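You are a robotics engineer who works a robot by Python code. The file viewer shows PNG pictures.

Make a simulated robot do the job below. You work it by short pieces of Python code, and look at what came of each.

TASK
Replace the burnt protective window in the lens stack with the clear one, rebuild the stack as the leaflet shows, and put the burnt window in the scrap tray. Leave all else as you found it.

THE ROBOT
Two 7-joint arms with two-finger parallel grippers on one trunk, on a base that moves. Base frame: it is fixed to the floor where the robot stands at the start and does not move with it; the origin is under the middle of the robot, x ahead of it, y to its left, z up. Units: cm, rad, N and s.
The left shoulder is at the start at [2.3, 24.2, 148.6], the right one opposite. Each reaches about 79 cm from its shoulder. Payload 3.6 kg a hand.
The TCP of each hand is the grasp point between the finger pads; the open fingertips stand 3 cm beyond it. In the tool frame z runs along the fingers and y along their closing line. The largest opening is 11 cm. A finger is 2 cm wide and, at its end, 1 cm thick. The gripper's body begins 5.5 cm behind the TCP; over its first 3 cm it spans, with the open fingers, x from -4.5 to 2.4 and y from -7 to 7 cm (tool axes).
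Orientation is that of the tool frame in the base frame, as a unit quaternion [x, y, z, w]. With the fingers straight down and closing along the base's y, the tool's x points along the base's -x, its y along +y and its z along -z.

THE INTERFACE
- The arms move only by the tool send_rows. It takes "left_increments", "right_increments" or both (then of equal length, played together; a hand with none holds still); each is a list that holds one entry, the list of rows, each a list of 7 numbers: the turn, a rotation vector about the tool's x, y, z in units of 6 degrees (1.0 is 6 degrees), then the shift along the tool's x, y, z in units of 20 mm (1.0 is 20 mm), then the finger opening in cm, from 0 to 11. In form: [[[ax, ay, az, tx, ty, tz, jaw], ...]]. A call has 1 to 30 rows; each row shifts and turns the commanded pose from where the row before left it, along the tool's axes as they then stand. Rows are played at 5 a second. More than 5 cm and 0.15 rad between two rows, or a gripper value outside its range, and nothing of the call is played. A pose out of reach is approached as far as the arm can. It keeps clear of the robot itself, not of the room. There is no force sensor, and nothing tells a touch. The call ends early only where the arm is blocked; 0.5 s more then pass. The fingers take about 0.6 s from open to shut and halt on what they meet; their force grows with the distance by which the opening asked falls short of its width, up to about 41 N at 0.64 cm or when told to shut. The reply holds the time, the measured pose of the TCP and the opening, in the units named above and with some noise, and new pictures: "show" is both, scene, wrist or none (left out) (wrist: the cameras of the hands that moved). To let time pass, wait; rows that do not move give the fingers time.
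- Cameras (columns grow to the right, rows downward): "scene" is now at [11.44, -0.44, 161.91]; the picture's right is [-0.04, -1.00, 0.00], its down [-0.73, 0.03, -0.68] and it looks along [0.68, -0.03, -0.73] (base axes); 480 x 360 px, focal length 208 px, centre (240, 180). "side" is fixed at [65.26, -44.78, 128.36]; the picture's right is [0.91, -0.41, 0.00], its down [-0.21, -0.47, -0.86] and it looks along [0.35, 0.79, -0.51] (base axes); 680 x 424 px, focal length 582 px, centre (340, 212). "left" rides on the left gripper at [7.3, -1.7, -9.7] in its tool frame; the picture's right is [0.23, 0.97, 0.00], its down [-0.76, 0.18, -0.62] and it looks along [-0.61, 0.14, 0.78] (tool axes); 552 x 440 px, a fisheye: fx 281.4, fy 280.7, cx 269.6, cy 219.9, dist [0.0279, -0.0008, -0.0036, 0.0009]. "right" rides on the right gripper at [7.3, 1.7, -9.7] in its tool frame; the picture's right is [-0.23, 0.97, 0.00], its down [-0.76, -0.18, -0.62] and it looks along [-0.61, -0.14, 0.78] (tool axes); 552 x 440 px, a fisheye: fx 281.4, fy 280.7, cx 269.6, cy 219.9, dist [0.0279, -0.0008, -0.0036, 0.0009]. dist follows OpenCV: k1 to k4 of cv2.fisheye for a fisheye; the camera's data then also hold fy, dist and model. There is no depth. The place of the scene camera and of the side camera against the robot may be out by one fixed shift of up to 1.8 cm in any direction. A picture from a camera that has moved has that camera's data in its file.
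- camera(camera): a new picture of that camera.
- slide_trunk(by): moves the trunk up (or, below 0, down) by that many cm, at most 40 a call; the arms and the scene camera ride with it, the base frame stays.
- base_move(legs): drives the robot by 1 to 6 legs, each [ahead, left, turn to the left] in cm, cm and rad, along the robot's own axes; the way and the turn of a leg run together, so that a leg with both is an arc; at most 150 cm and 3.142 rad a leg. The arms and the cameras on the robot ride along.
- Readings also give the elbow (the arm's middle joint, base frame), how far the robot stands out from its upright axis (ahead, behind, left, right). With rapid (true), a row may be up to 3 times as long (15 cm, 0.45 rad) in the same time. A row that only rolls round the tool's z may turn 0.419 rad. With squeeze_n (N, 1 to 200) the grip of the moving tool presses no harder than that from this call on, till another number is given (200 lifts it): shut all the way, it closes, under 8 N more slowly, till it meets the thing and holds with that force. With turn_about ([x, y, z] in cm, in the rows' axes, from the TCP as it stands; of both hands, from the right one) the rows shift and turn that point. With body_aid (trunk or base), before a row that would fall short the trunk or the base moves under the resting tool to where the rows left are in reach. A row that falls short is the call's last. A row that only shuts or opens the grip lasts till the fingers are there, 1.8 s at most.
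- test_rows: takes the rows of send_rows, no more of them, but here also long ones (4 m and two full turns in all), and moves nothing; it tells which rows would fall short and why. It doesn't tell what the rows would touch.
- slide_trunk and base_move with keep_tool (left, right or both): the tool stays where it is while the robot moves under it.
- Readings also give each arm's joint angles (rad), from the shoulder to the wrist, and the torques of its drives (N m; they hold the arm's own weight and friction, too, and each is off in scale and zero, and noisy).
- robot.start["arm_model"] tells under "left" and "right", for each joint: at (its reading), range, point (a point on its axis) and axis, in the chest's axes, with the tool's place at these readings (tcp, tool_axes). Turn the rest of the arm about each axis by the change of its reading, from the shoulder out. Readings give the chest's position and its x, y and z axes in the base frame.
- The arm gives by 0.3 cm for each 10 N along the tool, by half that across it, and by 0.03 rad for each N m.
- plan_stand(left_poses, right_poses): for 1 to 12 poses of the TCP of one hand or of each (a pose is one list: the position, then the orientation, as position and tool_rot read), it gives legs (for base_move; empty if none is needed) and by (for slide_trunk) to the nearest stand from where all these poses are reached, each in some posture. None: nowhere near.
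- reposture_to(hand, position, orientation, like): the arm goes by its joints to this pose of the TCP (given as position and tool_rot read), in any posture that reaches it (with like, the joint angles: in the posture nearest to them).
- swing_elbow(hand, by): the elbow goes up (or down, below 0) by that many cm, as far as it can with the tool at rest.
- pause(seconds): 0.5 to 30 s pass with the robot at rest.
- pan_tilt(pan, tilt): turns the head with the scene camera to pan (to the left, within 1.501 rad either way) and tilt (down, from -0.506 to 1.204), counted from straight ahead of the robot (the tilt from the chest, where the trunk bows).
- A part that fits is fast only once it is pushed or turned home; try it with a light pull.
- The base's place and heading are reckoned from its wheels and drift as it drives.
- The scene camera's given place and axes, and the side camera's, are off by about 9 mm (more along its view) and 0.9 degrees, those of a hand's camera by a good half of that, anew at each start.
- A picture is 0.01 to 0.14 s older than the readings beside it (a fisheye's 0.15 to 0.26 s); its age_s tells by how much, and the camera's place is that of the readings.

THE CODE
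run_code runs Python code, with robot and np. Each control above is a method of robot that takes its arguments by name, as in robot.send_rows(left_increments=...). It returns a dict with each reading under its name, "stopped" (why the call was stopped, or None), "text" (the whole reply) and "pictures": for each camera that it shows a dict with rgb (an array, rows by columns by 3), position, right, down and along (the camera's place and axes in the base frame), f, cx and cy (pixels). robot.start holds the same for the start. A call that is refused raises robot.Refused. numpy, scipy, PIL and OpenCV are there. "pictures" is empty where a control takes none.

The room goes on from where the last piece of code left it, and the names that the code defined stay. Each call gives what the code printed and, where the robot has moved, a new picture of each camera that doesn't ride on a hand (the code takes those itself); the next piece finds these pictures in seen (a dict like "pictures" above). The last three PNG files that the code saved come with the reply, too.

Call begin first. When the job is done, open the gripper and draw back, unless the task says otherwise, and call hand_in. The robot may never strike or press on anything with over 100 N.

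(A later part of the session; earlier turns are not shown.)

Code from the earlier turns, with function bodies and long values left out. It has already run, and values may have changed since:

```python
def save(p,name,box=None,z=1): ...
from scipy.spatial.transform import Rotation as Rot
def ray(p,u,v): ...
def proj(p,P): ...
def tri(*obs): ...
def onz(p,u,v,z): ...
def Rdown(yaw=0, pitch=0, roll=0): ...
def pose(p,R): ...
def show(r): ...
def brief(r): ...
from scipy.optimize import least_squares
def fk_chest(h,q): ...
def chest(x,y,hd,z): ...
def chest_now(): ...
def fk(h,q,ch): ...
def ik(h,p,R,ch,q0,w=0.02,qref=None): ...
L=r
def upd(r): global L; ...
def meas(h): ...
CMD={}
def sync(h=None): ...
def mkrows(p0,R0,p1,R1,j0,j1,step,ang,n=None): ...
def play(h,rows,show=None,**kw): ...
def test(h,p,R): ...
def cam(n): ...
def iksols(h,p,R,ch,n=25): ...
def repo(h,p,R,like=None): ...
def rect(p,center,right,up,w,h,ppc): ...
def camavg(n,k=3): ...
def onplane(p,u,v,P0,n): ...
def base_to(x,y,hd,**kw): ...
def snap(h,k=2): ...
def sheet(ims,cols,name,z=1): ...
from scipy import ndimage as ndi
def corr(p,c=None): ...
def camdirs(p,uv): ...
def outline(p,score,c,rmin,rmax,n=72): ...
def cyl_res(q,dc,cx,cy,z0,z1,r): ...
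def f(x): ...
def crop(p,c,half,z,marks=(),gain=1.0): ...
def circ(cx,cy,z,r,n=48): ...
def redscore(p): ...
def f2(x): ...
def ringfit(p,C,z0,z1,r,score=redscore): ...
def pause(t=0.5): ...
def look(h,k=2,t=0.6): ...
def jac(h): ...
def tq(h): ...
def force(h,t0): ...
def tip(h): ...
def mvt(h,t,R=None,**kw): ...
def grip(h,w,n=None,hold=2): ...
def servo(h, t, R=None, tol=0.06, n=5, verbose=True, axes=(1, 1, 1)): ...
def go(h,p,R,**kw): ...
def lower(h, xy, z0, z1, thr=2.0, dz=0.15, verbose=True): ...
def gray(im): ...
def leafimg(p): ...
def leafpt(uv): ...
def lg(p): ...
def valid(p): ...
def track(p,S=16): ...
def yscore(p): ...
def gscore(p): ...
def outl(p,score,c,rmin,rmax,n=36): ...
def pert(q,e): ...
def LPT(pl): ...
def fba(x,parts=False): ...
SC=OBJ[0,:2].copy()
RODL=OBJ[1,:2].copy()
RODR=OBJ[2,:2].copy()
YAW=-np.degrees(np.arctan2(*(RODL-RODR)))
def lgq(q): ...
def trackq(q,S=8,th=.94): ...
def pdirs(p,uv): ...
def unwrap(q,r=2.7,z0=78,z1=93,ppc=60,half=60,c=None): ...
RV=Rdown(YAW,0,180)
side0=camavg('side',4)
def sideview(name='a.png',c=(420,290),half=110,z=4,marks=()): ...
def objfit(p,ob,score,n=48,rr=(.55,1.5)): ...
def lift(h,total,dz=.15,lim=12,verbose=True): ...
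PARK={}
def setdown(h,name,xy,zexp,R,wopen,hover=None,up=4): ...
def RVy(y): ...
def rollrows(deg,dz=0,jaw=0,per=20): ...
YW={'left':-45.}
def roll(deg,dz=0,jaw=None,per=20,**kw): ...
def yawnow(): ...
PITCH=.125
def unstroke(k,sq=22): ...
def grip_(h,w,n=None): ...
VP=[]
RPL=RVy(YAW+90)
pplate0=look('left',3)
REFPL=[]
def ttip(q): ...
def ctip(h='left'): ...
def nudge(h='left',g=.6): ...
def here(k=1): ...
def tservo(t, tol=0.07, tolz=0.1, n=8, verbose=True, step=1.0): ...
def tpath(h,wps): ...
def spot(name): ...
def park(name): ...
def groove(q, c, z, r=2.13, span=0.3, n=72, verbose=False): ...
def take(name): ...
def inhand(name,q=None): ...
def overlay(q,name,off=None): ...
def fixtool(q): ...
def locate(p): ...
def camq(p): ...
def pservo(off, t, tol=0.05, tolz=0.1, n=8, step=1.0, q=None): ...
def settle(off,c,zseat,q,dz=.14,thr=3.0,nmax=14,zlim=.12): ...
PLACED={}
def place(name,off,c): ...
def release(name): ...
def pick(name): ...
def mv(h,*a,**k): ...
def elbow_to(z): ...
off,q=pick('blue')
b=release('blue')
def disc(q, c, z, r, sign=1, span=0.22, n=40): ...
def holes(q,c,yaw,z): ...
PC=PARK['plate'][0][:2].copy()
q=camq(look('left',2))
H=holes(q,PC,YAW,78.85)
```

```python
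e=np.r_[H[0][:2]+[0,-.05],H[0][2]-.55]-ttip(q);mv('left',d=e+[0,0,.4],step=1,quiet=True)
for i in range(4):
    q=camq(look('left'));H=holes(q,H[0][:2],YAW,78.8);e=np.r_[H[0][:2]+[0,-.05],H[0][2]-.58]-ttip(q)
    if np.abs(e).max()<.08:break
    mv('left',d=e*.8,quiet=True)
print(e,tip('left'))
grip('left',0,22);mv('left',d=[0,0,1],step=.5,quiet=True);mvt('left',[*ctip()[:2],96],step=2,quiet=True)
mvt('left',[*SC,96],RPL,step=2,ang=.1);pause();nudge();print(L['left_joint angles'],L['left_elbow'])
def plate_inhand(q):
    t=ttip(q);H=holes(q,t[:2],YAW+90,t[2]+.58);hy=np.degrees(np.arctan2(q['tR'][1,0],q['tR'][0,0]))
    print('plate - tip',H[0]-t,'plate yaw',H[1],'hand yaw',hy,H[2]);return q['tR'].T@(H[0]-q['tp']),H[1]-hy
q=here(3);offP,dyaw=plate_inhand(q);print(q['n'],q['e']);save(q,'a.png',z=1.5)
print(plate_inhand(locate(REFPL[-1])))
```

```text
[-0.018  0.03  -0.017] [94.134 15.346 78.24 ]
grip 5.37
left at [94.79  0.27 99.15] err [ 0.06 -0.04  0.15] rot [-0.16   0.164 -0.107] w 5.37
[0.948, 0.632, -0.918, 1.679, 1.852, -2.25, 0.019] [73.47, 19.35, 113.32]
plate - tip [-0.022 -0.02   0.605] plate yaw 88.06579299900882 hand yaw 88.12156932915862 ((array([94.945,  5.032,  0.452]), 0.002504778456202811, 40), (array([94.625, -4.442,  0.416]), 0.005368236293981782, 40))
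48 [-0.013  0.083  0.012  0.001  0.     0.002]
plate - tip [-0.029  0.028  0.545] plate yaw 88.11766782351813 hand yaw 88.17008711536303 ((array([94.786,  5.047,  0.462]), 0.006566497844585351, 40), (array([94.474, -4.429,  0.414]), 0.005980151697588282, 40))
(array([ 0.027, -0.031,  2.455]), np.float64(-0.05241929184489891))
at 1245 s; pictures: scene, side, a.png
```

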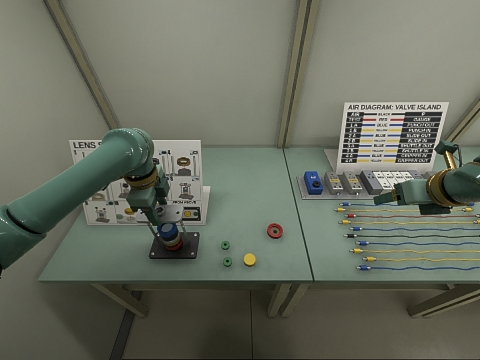

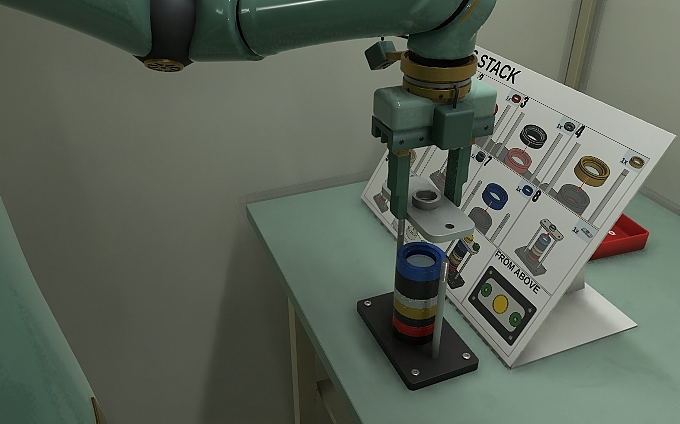

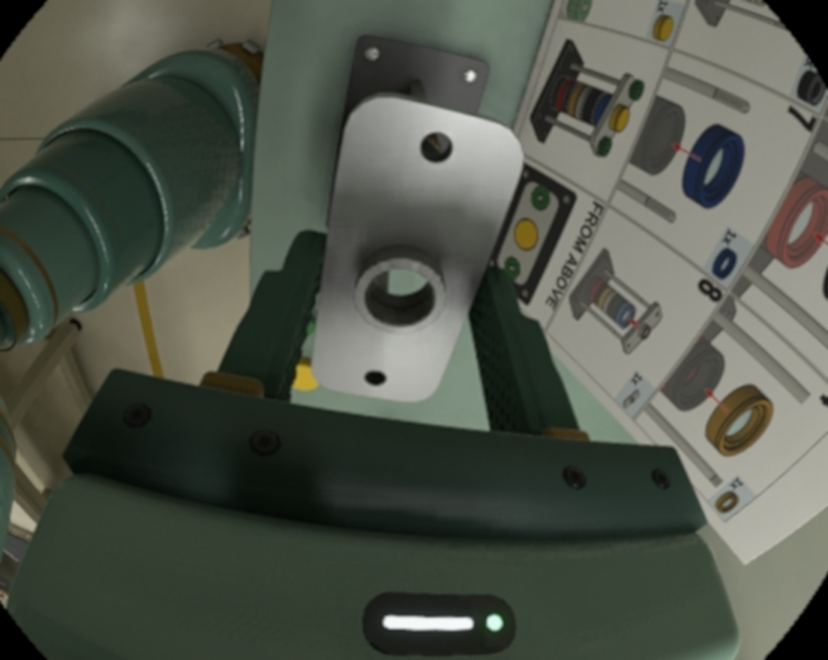

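```python
for p in REFPL[:3]:
    qq=locate(p);o_,_=(np.array([0.027,-0.031,2.455]),0);print('was',qq['tp']+qq['tR']@o_)
mv('left',R=Rot.from_euler('z',.2,degrees=True).as_matrix()@CMD['left'][1],quiet=True)
CPL=np.array([94.73,.31])
q=pservo(offP,[*CPL,94.6],tol=.08,tolz=.15);q=pservo(offP,[*CPL,93.85],tol=.035,tolz=.1,q=q,step=.5)
a0=crop(q,[275,170],110,3,gain=1.3)
q,h,F=settle(offP,CPL,91.17,q,dz=.15,nmax=8)
sheet([a0,crop(q,[275,170],110,3,gain=1.3),sideview(None,(425,245),55,6)],3,'a.png')
```

```text
was [94.683  0.322 92.384]
was [94.701  0.319 92.879]
was [94.706  0.303 93.223]
at [94.75   0.247 94.638] err [ 0.02  -0.063  0.038] its 1 n 49 tilt [-0.115  0.156  0.09 ]
at [94.727  0.353 93.849] err [-0.003  0.043 -0.001] its 7 n 47 tilt [-0.126  0.061  0.097]
  above seat 2.35 xy [ 0.023 -0.048] F [-0.369  0.306  0.197]
  above seat 2.15 xy [ 0.003 -0.06 ] F [-1.083  1.168  1.044]
  above seat 2.06 xy [-0.041  0.016] F [ 0.741 -0.303 -0.23 ]
  above seat 1.87 xy [-0.001  0.01 ] F [0.108 0.405 0.102]
  above seat 1.78 xy [ 0.045 -0.001] F [ 0.215  0.285 -0.03 ]
  above seat 1.59 xy [-0.009  0.003] F [-0.257  0.778  0.68 ]
  above seat 1.49 xy [ 0.025 -0.014] F [ 0.62   0.081 -0.085]
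  above seat 1.35 xy [ 0.051 -0.026] F [ 0.757  0.44  -0.16 ]
at 1266 s; pictures: scene, side, a.png
```

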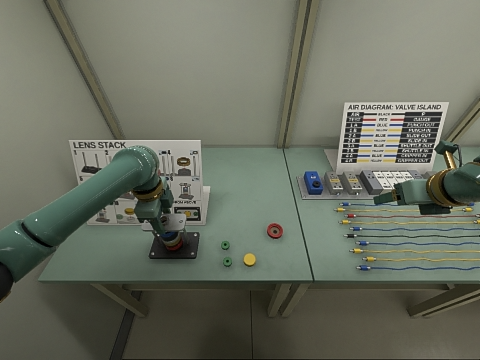

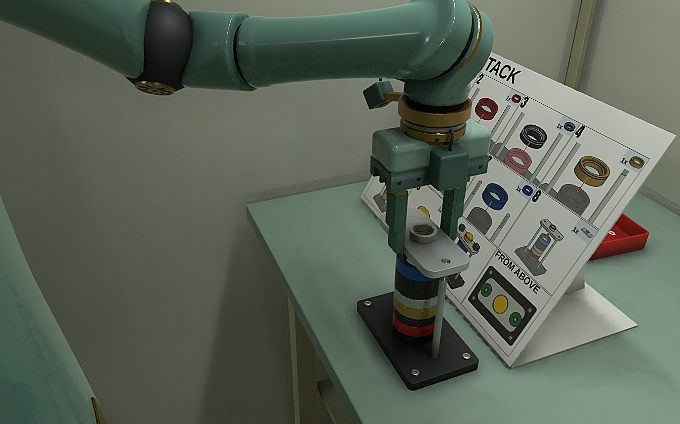

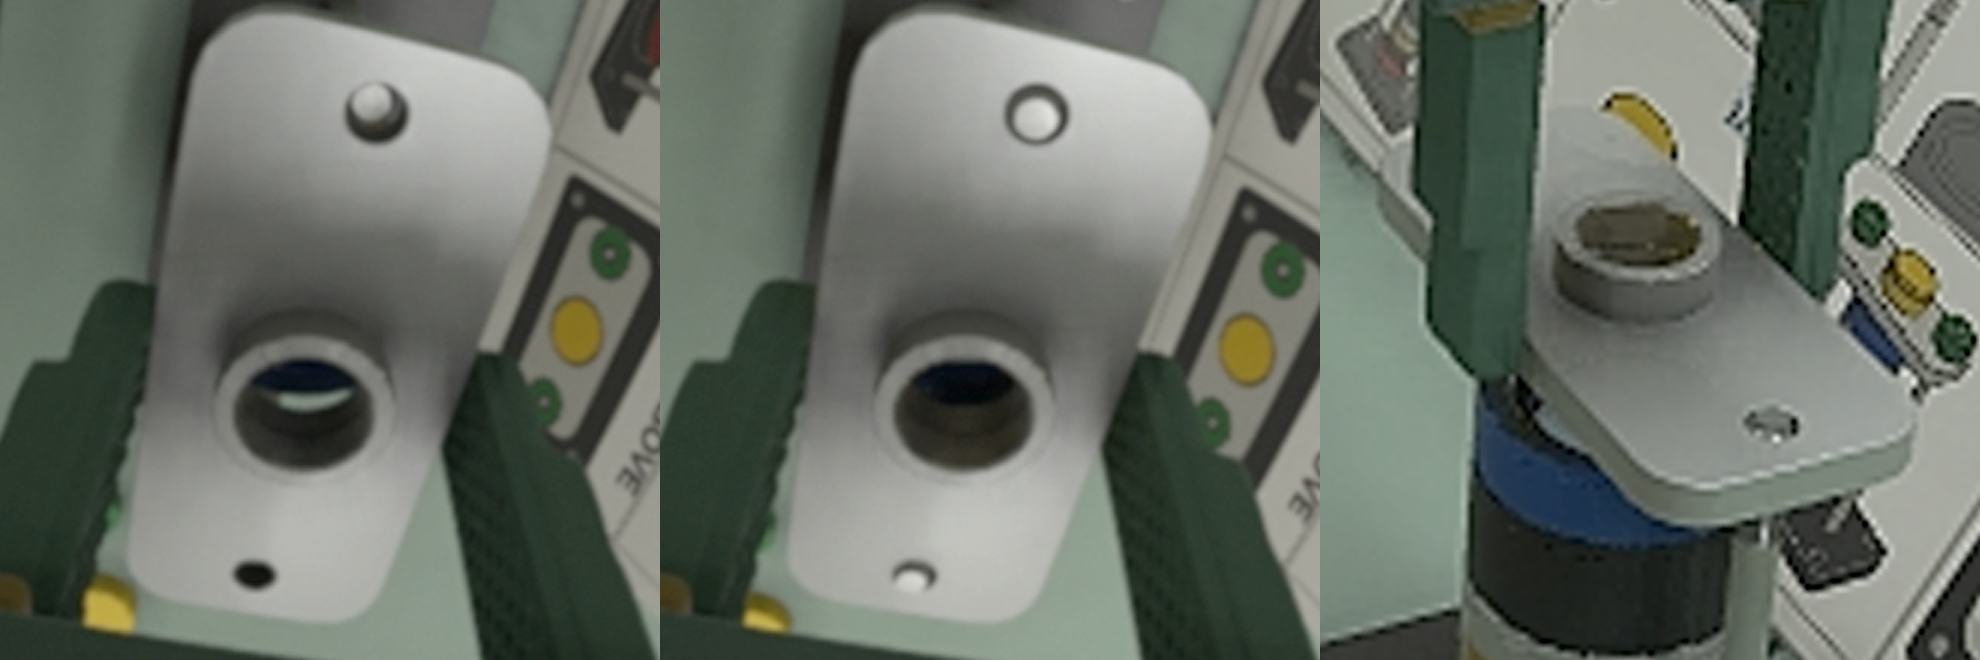

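```python
q,h,F=settle(offP,CPL,91.17,q,dz=.17,nmax=12)
qq=locate(pplate0);print('plate top was',qq['tp']+qq['tR']@np.array([0.027,-0.031,2.455]))
if abs(h)<.15 and F[2]>3:
    mv('left',d=[0,0,.12],quiet=True);grip('left',6.4);mv('left',d=[0,0,5.5],step=1,quiet=True)
save(sideview(None,(420,280),85,6),'a.png')
```

```text
above seat 0.97 xy [ 0.033 -0.05 ] F [ 1.153 -0.801 -1.204]
  above seat 0.78 xy [-0.028  0.012] F [ 0.361 -1.413 -0.035]
  above seat 0.65 xy [-0.032  0.021] F [ 1.191 -0.513 -0.675]
  above seat 0.55 xy [0.01  0.014] F [ 1.187 -0.896 -1.18 ]
  above seat 0.31 xy [ 0.022 -0.006] F [ 1.939 -1.053 -1.387]
  above seat 0.13 xy [-0.031 -0.007] F [ 0.674  0.077 -0.247]
  above seat -0.01 xy [-0.04  -0.018] F [ 2.364 -1.09  -0.778]
  above seat -0.12 xy [-0.005  0.005] F [ 2.255 -3.195  0.961]
  above seat -0.12 xy [-0.002  0.003] F [ 0.258 -2.909  6.12 ]
plate top was [94.771  0.298 91.074]
grip 6.35
at 1280 s; pictures: scene, side, a.png
```

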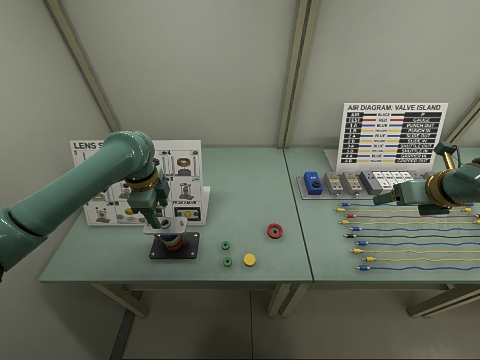

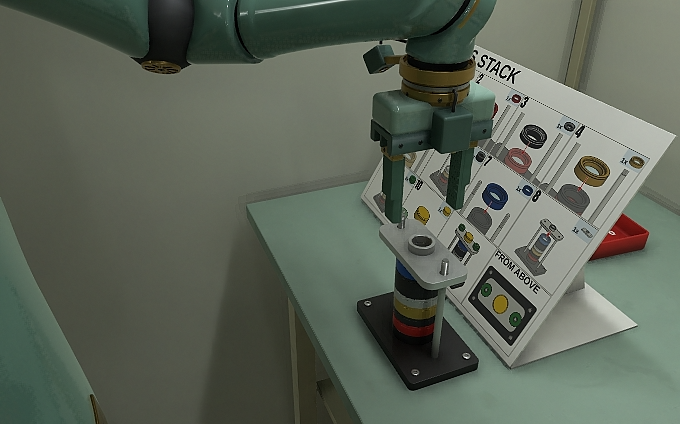

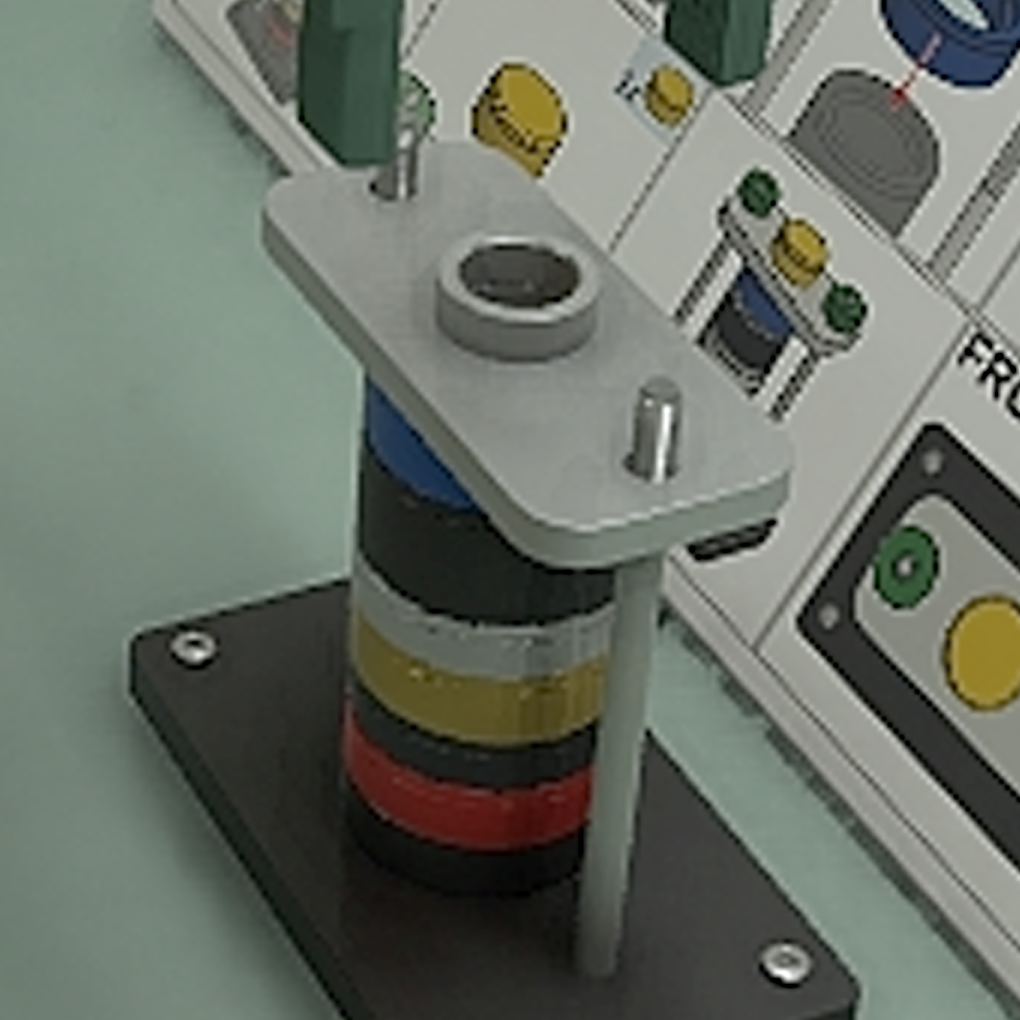

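```python
def nutpick(name):
    c=PARK[name][0][:2].copy();R1=RVy(YAW-30);R2=RVy(YAW+30)
    t=tpath('left',[([*c,96.5],R1),([*c,78.3],R1)]);print(t)
    if not t.startswith('every'):raise Exception(t)
    mvt('left',[*ctip()[:2],96.5],quiet=True);mvt('left',[*c,96.5],R1,jaw=3.6,step=2.5,quiet=True);mvt('left',[*c,81],step=2.5,quiet=True);pause();nudge()
    print(L['left_joint angles'],L['left_elbow'])
    obs=[];ims=[]
    for R,dd in((R1,[0,0,0]),(R2,[0,0,0]),(RV,[-4,0,1]),(RV,[-2,-3,1]),(R1,[0,0,-.8])):
        mvt('left',np.r_[c,81]+dd,R,quiet=True);q=camq(look('left',2));d=disc(q,c,79.2,.46,span=.35);obs.append((q,*proj(q,[*d[0][:2],79.2])[0]));print(d)
        ims.append(crop(q,obs[-1][1:],35,5,[(proj(q,circ(*d[0][:2],79.2,d[0][2],16)),(255,0,0))],gain=1.6))
    X,res=tri(*obs);print('nut top',X,res);sheet(ims,5,'c.png');return X,obs
X,obs=nutpick('nutL')
```

```text
every row is in reach
[0.757, 0.089, -0.946, 1.162, 1.196, -1.894, -2.293] [72.85, 3.1, 106.06]
(array([ 93.909, -16.29 ,   0.434]), 0.014331100396916763, 40)
(array([ 93.978, -16.271,   0.45 ]), 0.015022631706829798, 40)
(array([ 93.85 , -16.209,   0.467]), 0.005063118715589787, 40)
(array([ 93.945, -16.198,   0.461]), 0.011164411671117619, 40)
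(array([ 94.004, -16.299,   0.426]), 0.019503252391158604, 40)
nut top [ 93.895 -16.252  79.099] [0.04, 0.07, 0.08, 0.07, 0.05]
at 1298 s; pictures: scene, side, c.png
```

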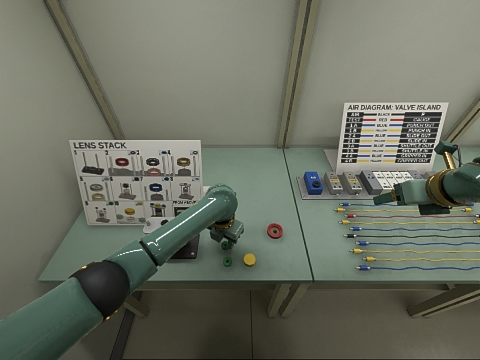

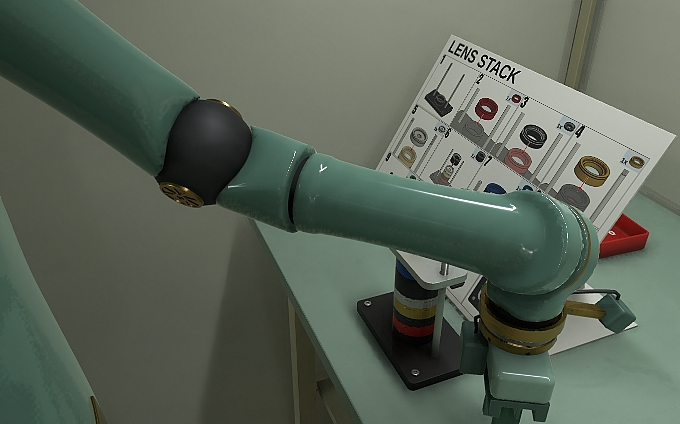

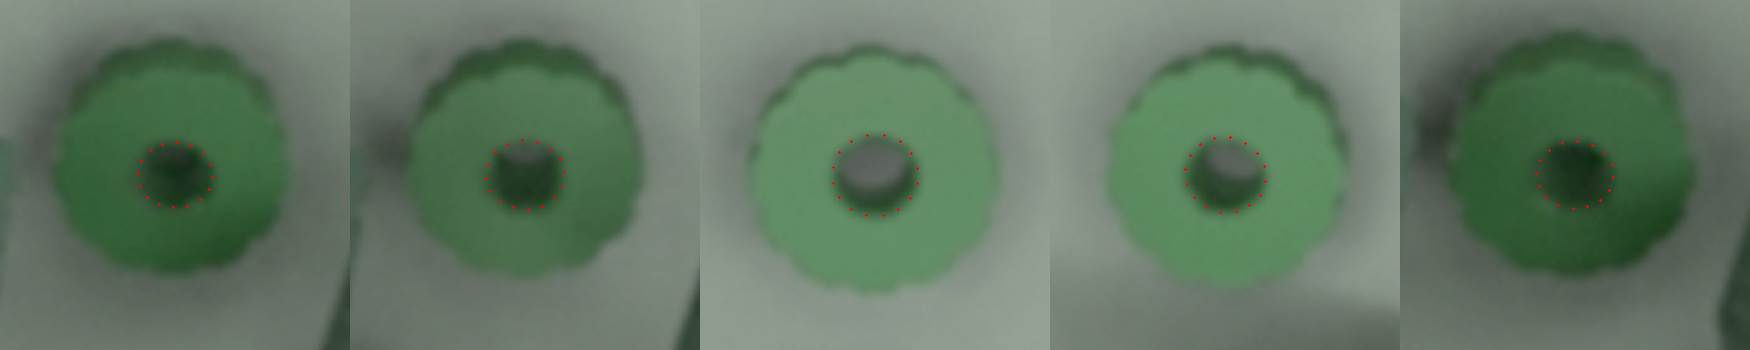

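```python
def nutgrab(X,H=79.2):
    R1=RVy(YAW-30);R2=RVy(YAW+30);c=X[:2].copy()
    q=camq(look('left'));d=disc(q,c,H,.46,span=.35);e=np.r_[d[0][:2],78.25]-ttip(q);e[2]=78.25-(tip('left')[2]+ttip(q)[2])/2
    mv('left',d=e,step=.6,quiet=True)
    zs=[]
    for i in range(2):
        q=camq(look('left'));d=disc(q,c,H,.46,span=.35);zz=(tip('left')[2]+ttip(q)[2])/2;e=np.r_[d[0][:2]-ttip(q)[:2],78.22-zz];print('e',e)
        if np.abs(e).max()<.08:break
        mv('left',d=e*.7,quiet=True)
    grip('left',0,8);grip('left',3.6);mv('left',R=R2,ang=.15,quiet=True);pause();grip('left',0,22)
    q=camq(look('left',3));z=(tip('left')[2]+ttip(q)[2])/2;print('tip z at grip',z)
    mv('left',d=[0,0,1],step=.5,quiet=True);mvt('left',[*ctip()[:2],96.5],step=2,quiet=True);return z
zgripL=nutgrab(X)
mvt('left',[*RODL,96.5],RVy(60),step=2.5,quiet=True);YW['left']=60.;elbow_to(116)
roll(255-60,per=15);pause();nudge();print(L['left_joint angles'])
def nut_inhand(q,h):
    t=ttip(q);d=disc(q,t,t[2]+h,.46,span=.35);P=np.r_[d[0][:2],t[2]+h];o=q['tR'].T@(P-q['tp']);print('nut top in tool',o,d[0][2],d[1:]);return o
q=here(3);print(q['n'],q['e']);offN=nut_inhand(q,79.2-zgripL)
sheet([crop(q,[270,195],50,8,gain=1.6),sideview(None,(402,195),40,10)],2,'a.png')
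```

```text
e [ 0.169 -0.022 -0.165]
e [ 0.07   0.006 -0.122]
grip 2.69
grip 3.65
grip 2.63
tip z at grip 78.1594382108282
elbow [72.02, 22.52, 115.1] [0.981, 0.761, -0.963, 1.676, 1.855, -2.135, -0.613]
[1.232, 0.843, -1.326, 1.681, 1.883, -1.861, 2.717]
56 [ 0.022 -0.072  0.157  0.     0.001  0.002]
nut top in tool [-0.048 -0.09   1.96 ] 0.4206816363594005 (0.020313043958235605, 40)
at 1320 s; pictures: scene, side, a.png
```

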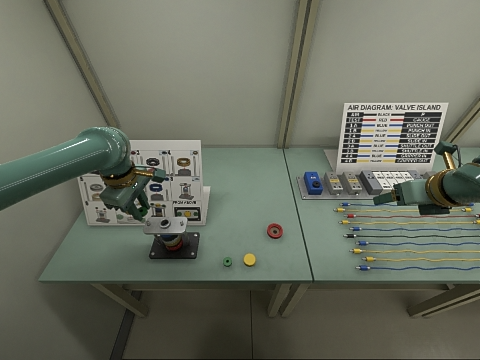

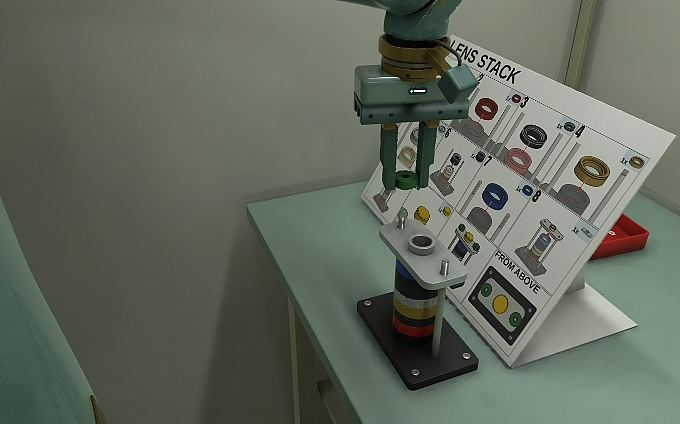

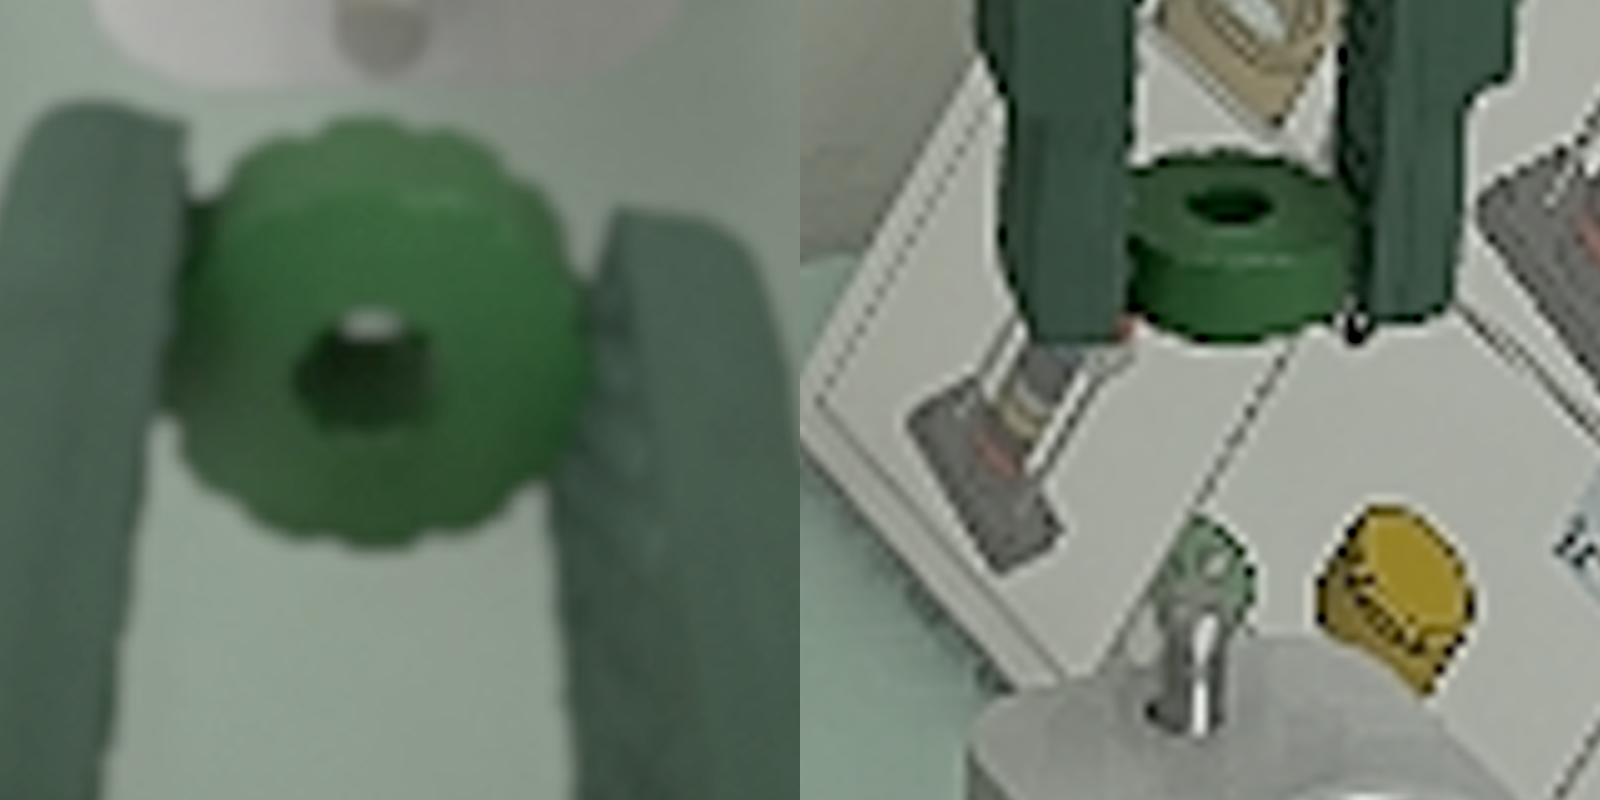

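```python
ROD={'L':np.array([94.875,5.03]),'R':np.array([94.593,-4.42])}
offB=np.array([offN[0],-.06,3+zgripL-78.0])
q=pservo(offB,[*ROD['L'],94],tol=.1,tolz=.2,q=q);q=pservo(offB,[*ROD['L'],93.15],tol=.04,tolz=.1,q=q,step=.5)
q,h,F=settle(offB,ROD['L'],91.06,q,dz=.15,nmax=16)
sheet([crop(q,[270,195],50,8,gain=1.6),sideview(None,(402,215),40,10)],2,'a.png')
```

```text
at [94.891  5.013 94.065] err [ 0.016 -0.017  0.065] its 2 n 53 tilt [ 0.214 -0.072 -0.242]
at [94.85   5.048 93.143] err [-0.025  0.018 -0.007] its 2 n 49 tilt [ 0.213 -0.066 -0.241]
  above seat 1.78 xy [0.047 0.009] F [ 0.181 -0.153 -0.222]
  above seat 1.63 xy [-0.011 -0.005] F [-0.663  0.638  0.347]
  above seat 1.49 xy [-0.036 -0.016] F [1.179 0.239 0.553]
  above seat 1.34 xy [-0.    -0.025] F [ 1.039 -0.465 -0.787]
  above seat 1.19 xy [-0.038 -0.017] F [0.385 0.868 1.108]
  above seat 1.04 xy [-0.034 -0.024] F [ 1.644 -0.042  0.041]
  above seat 0.90 xy [-0.047 -0.013] F [2.25  1.091 1.047]
  above seat 0.69 xy [ 0.025 -0.016] F [ 1.213  0.959 -0.321]
  above seat 0.69 xy [ 0.027 -0.015] F [2.412 0.698 2.921]
  above seat 0.69 xy [ 0.027 -0.015] F [2.005 1.045 5.218]
at 1337 s; pictures: scene, side, a.png
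```

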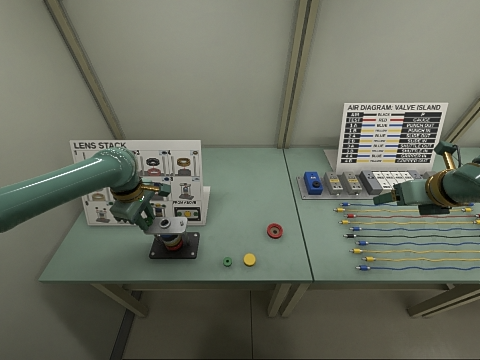

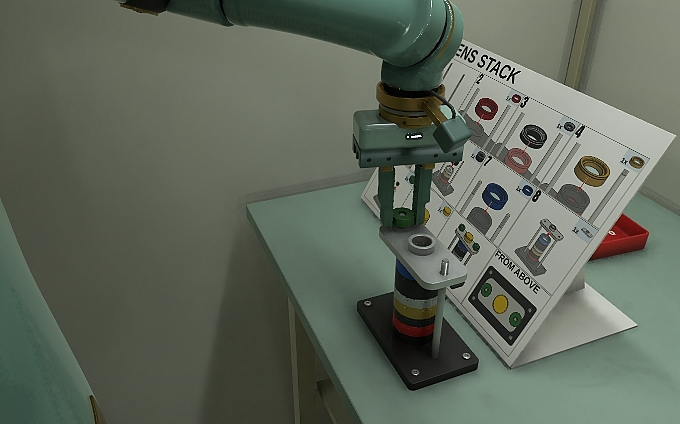

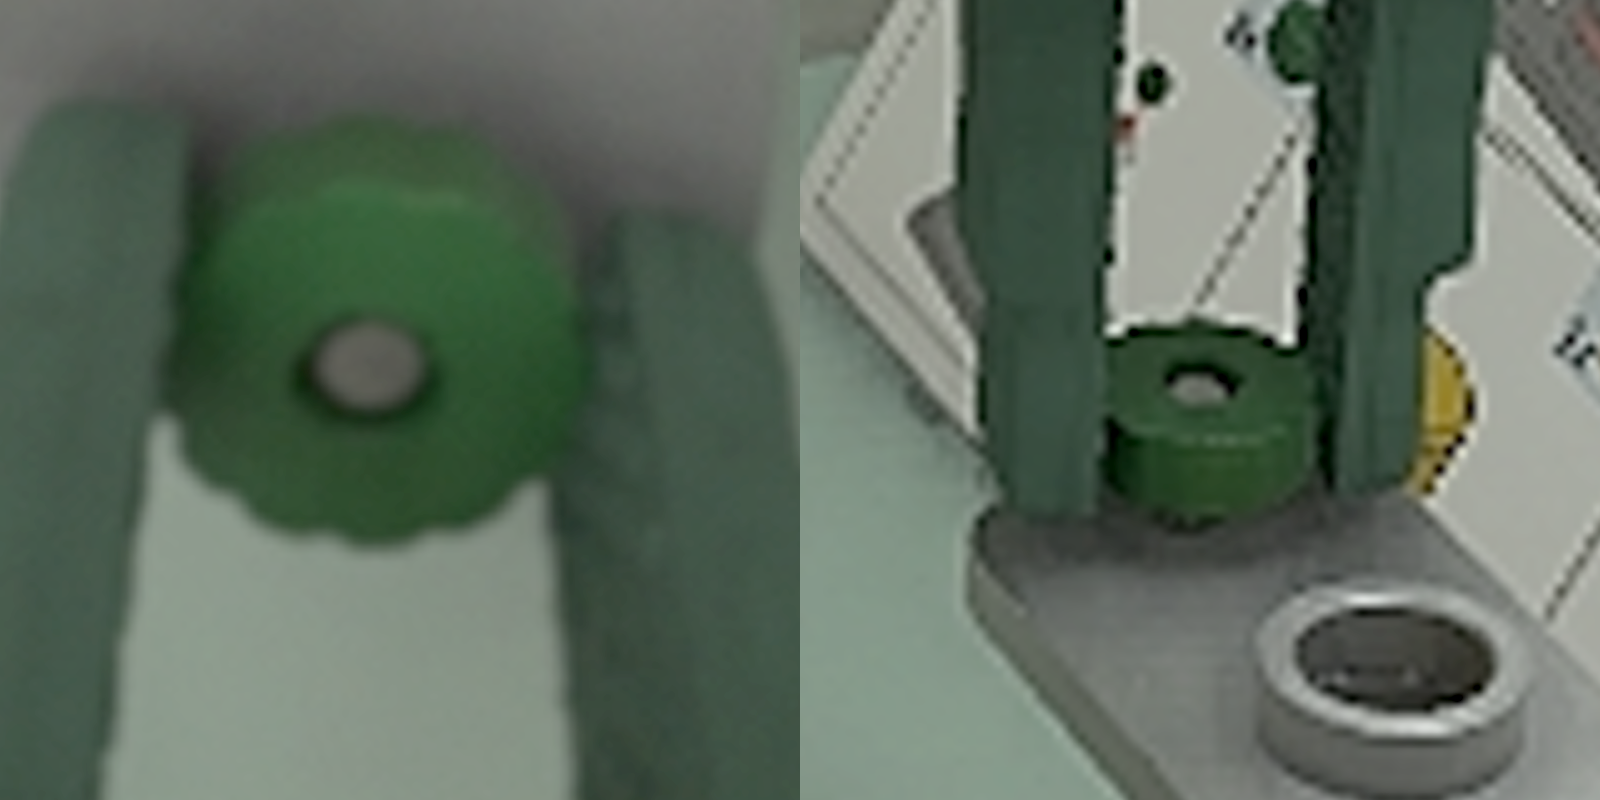

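```python
TIN={'L':0,'R':0}
def runin(k,total=300,per=20,lim=.17):
    Ts=[];hit=False
    for i in range(int(total/per)):
        roll(-per,dz=-per/360*PITCH);TIN[k]+=per;T=tq('left')[6];Ts.append(T)
        if T<-lim:
            pause()
            if tq('left')[6]<-lim*.7:hit=True;break
    pause();print(k,TIN[k],'T7',np.array(Ts),'w',L['left_grip_width'],'tip',tip('left'));return hit
q0=here();z0=ttip(q0)[2]
runin('L');b_=tip('left');t0=tq('left')
for i in range(3):
    mv('left',d=[0,0,.17],quiet=True);pause();print('pull',tip('left')-b_,force('left',t0))
```

```text
L 300 T7 [-0.03 -0.04 -0.03 -0.05 -0.04 -0.06 -0.03 -0.04 -0.03 -0.02 -0.02 -0.03 -0.03  0.02  0.  ] w 2.65 tip [94.771  5.075 91.6  ]
pull [0. 0. 0.] [ 0.643  0.086 -2.464]
pull [-0.006  0.002 -0.   ] [-1.376 -0.106 -6.667]
pull [-0.006  0.002 -0.   ] [ -3.389  -0.164 -12.081]
at 1350 s; pictures: scene, side
```

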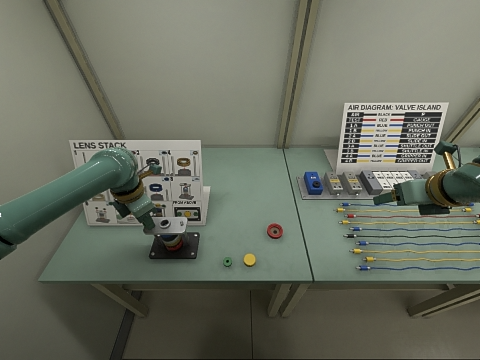

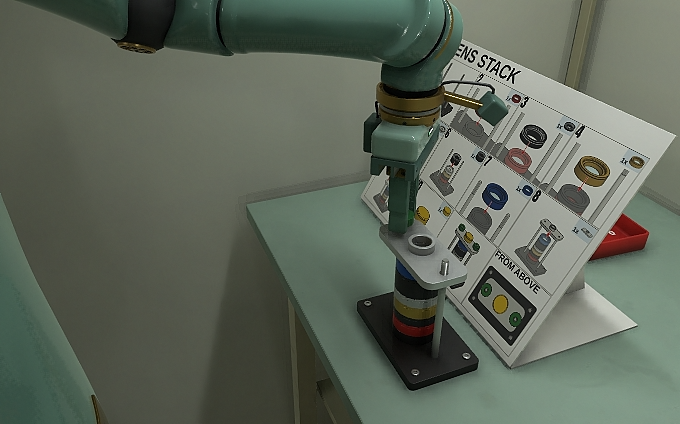

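```python
mv('left',d=[0,0,-.3],quiet=True)
TIPOFF=np.array([0,0,3.])
def regrip(k,sq=22,yaw=255):
    grip_('left',3.6);roll(yaw-YW['left'],per=23,jaw=3.6)
    z=91.3+max(0,.52-TIN[k]/360*PITCH)
    q=pservo(np.array([0,-.03,3.]),[*ROD[k],z],tol=.05,tolz=.08,n=5);grip_('left',0,sq);return q
for i in range(5):
    regrip('L')
    if runin('L'):print('seated');break
sheet([crop(snap('left'),[270,195],50,8,gain=1.6),sideview(None,(402,215),40,10)],2,'a.png');print(YW)
```

```text
at [94.878  5.02  91.79 ] err [ 0.003 -0.01   0.074] its 1 n 42 tilt [0.128 0.11  0.051]
L 600 T7 [-0.01  0.04  0.06  0.05  0.05 -0.01  0.02  0.04 -0.01 -0.04 -0.07  0.05  0.01  0.07  0.05] w 2.64 tip [94.898  5.014 91.58 ]
at [94.886  4.993 91.594] err [ 0.011 -0.037 -0.018] its 1 n 42 tilt [0.003 0.22  0.068]
L 900 T7 [ 0.06 -0.04 -0.02 -0.04  0.05 -0.08 -0.03 -0.07 -0.02 -0.03  0.04  0.06 -0.03 -0.04 -0.03] w 2.64 tip [94.812  5.016 91.23 ]
at [94.846  5.071 91.444] err [-0.029  0.041 -0.063] its 0 n 42 tilt [0.052 0.165 0.006]
L 1200 T7 [ 0.06 -0.05  0.07 -0.02 -0.02 -0.01 -0.03 -0.01 -0.04 -0.03 -0.02 -0.02 -0.04 -0.02 -0.05] w 2.65 tip [94.881  5.07  91.15 ]
at [94.862  5.023 91.386] err [-0.013 -0.007 -0.018] its 1 n 42 tilt [0.086 0.208 0.095]
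L 1500 T7 [-0.06  0.   -0.03 -0.03  0.01 -0.05 -0.01 -0.03 -0.04 -0.05  0.01 -0.04 -0.02 -0.01 -0.02] w 2.68 tip [94.879  5.045 91.01 ]
at [94.896  5.031 91.239] err [ 0.021  0.001 -0.061] its 2 n 41 tilt [0.005 0.162 0.056]
L 1800 T7 [-0.02  0.03 -0.05 -0.03  0.   -0.05 -0.03  0.02 -0.05 -0.03 -0.15 -0.02 -0.04 -0.07 -0.05] w 2.61 tip [94.753  4.912 91.18 ]
{'left': -45.0}
at 1440 s; pictures: scene, side, a.png
```

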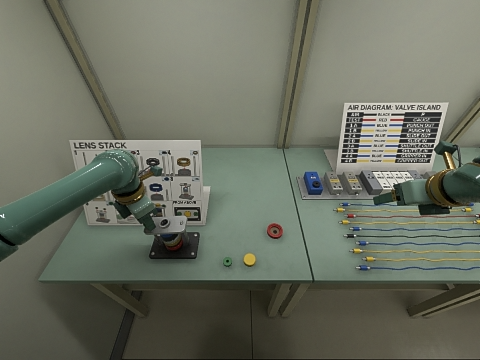

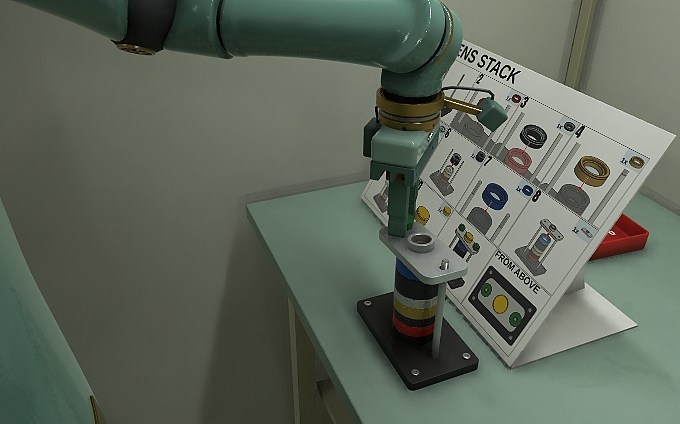

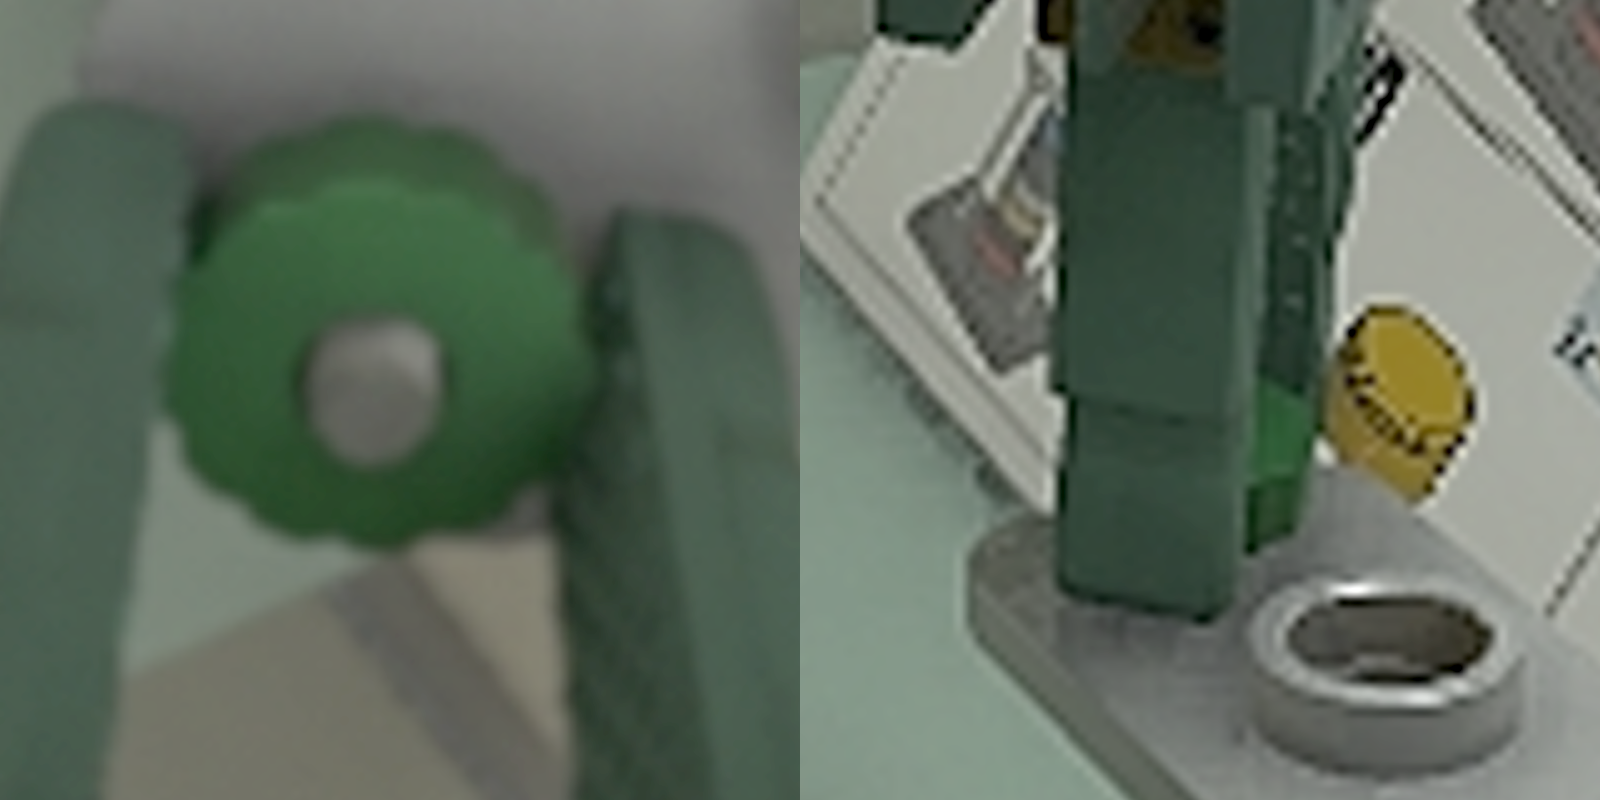

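```python
sheet([crop(side0,(425,270),65,7,gain=1.3),sideview(None,(425,270),65,7)],2,'a.png')
```

```text
at 1440 s; pictures: a.png
```

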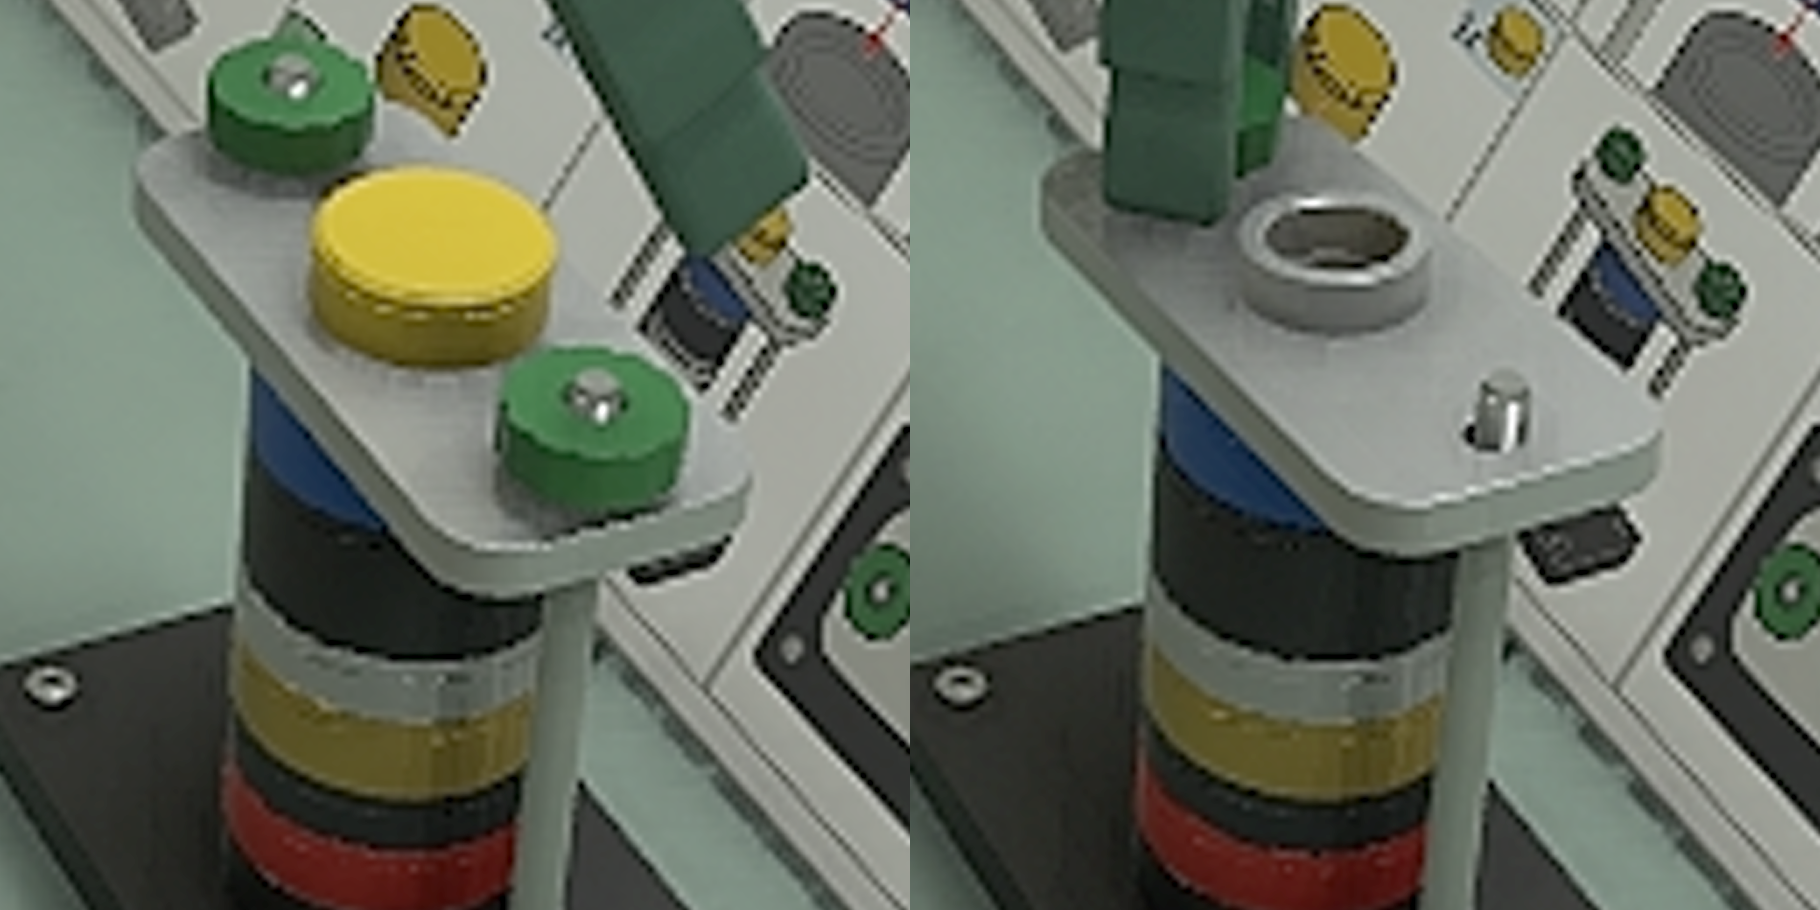

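```python
def edgev(p,us=range(428,437),v0=276,v1=296):
    g=gray(p['rgb']).astype(float);out=[]
    for u in us:
        col=ndi.zoom(g[v0:v1,u],10,order=3);d=-ndi.gaussian_filter1d(col,5,order=1)
        # lowest strong bright-to-dark edge
        dark=np.where(col<45)[0];k0=dark[dark>30][0] if (dark>30).any() else d.argmax();lo=max(k0-18,0);k=lo+d[lo:k0+5].argmax();out.append(v0+k*(v1-v0-1)/(len(col)-1))
    return np.array(out)
E0=edgev(side0);print(E0)
def rightup(k=3): return float(np.median(E0-edgev(camavg('side',k))))
print('now',rightup())
for i in range(10):
    roll(30,dz=30/360*PITCH);TIN['L']-=30;pause();print(TIN['L'],'right end up px %.2f'%rightup(),tq('left')[6],L['left_grip_width'])
```

```text
[289.749 289.94  289.94  290.417 290.417 290.322 290.131 289.749 289.749]
now 6.015075376884397
1770 right end up px 6.21 -0.04 2.61
1740 right end up px 6.21 -0.06 2.61
1710 right end up px 6.11 -0.05 2.61
1680 right end up px 6.02 -0.06 2.61
1650 right end up px 5.54 -0.03 2.61
1620 right end up px 5.25 0.02 2.61
1590 right end up px 4.58 0.01 2.61
1560 right end up px 4.11 0.01 2.61
1530 right end up px 3.44 0.05 2.61
1500 right end up px 3.06 -0.02 2.61
at 1452 s; pictures: scene, side
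```

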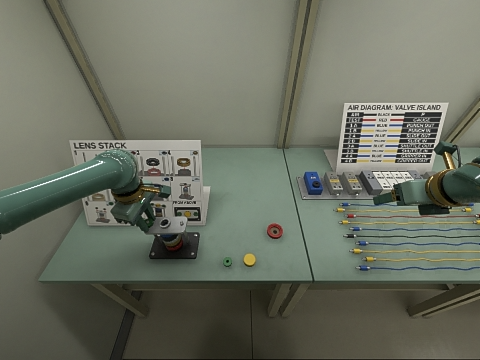

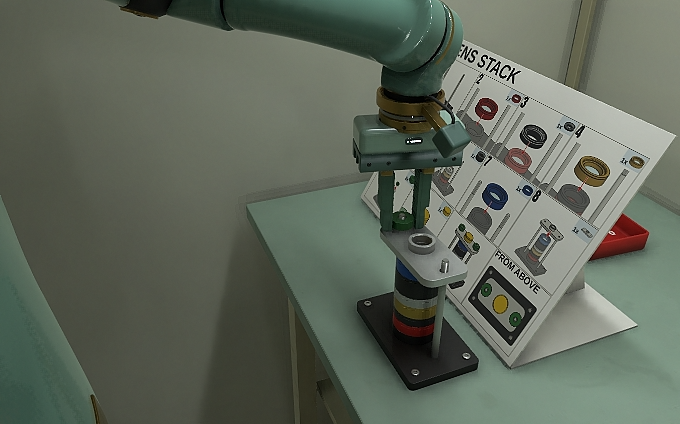

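```python
grip_('left',3.6);print('released %.2f'%rightup())
q=pservo(np.array([0,-.03,3.]),[*ROD['L'],91.5],tol=.05,tolz=.08,n=5);print('raised %.2f'%rightup())
roll(-300,per=23);grip_('left',0,22);print('regripped %.2f'%rightup(),tip('left'))
LOGL=[]
for i in range(14):
    roll(20,dz=20/360*PITCH);TIN['L']-=20;pause();u=rightup();LOGL.append((TIN['L'],u));print(TIN['L'],'right end up px %.2f'%u,tq('left')[6],L['left_grip_width'])
    if len(LOGL)>2 and u<.3 and abs(LOGL[-2][1]-u)<.08:break
```

```text
released 2.86
at [94.847  4.999 91.445] err [-0.028 -0.031 -0.055] its 1 n 42 tilt [-0.036  0.216  0.03 ]
raised 2.86
regripped 2.96 [94.898  5.103 91.41 ]
1480 right end up px 2.67 -0.02 2.62
1460 right end up px 2.48 -0.04 2.62
1440 right end up px 2.10 -0.01 2.62
1420 right end up px 1.81 -0.01 2.62
1400 right end up px 1.43 0.0 2.62
1380 right end up px 1.24 0.08 2.62
1360 right end up px 0.95 0.03 2.62
1340 right end up px 0.57 -0.02 2.62
1320 right end up px 0.48 0.05 2.62
1300 right end up px 0.38 0.03 2.62
1280 right end up px 0.38 0.0 2.62
1260 right end up px 0.38 -0.05 2.62
1240 right end up px 0.38 -0.06 2.62
1220 right end up px 0.38 -0.04 2.62
at 1476 s; pictures: scene, side
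```

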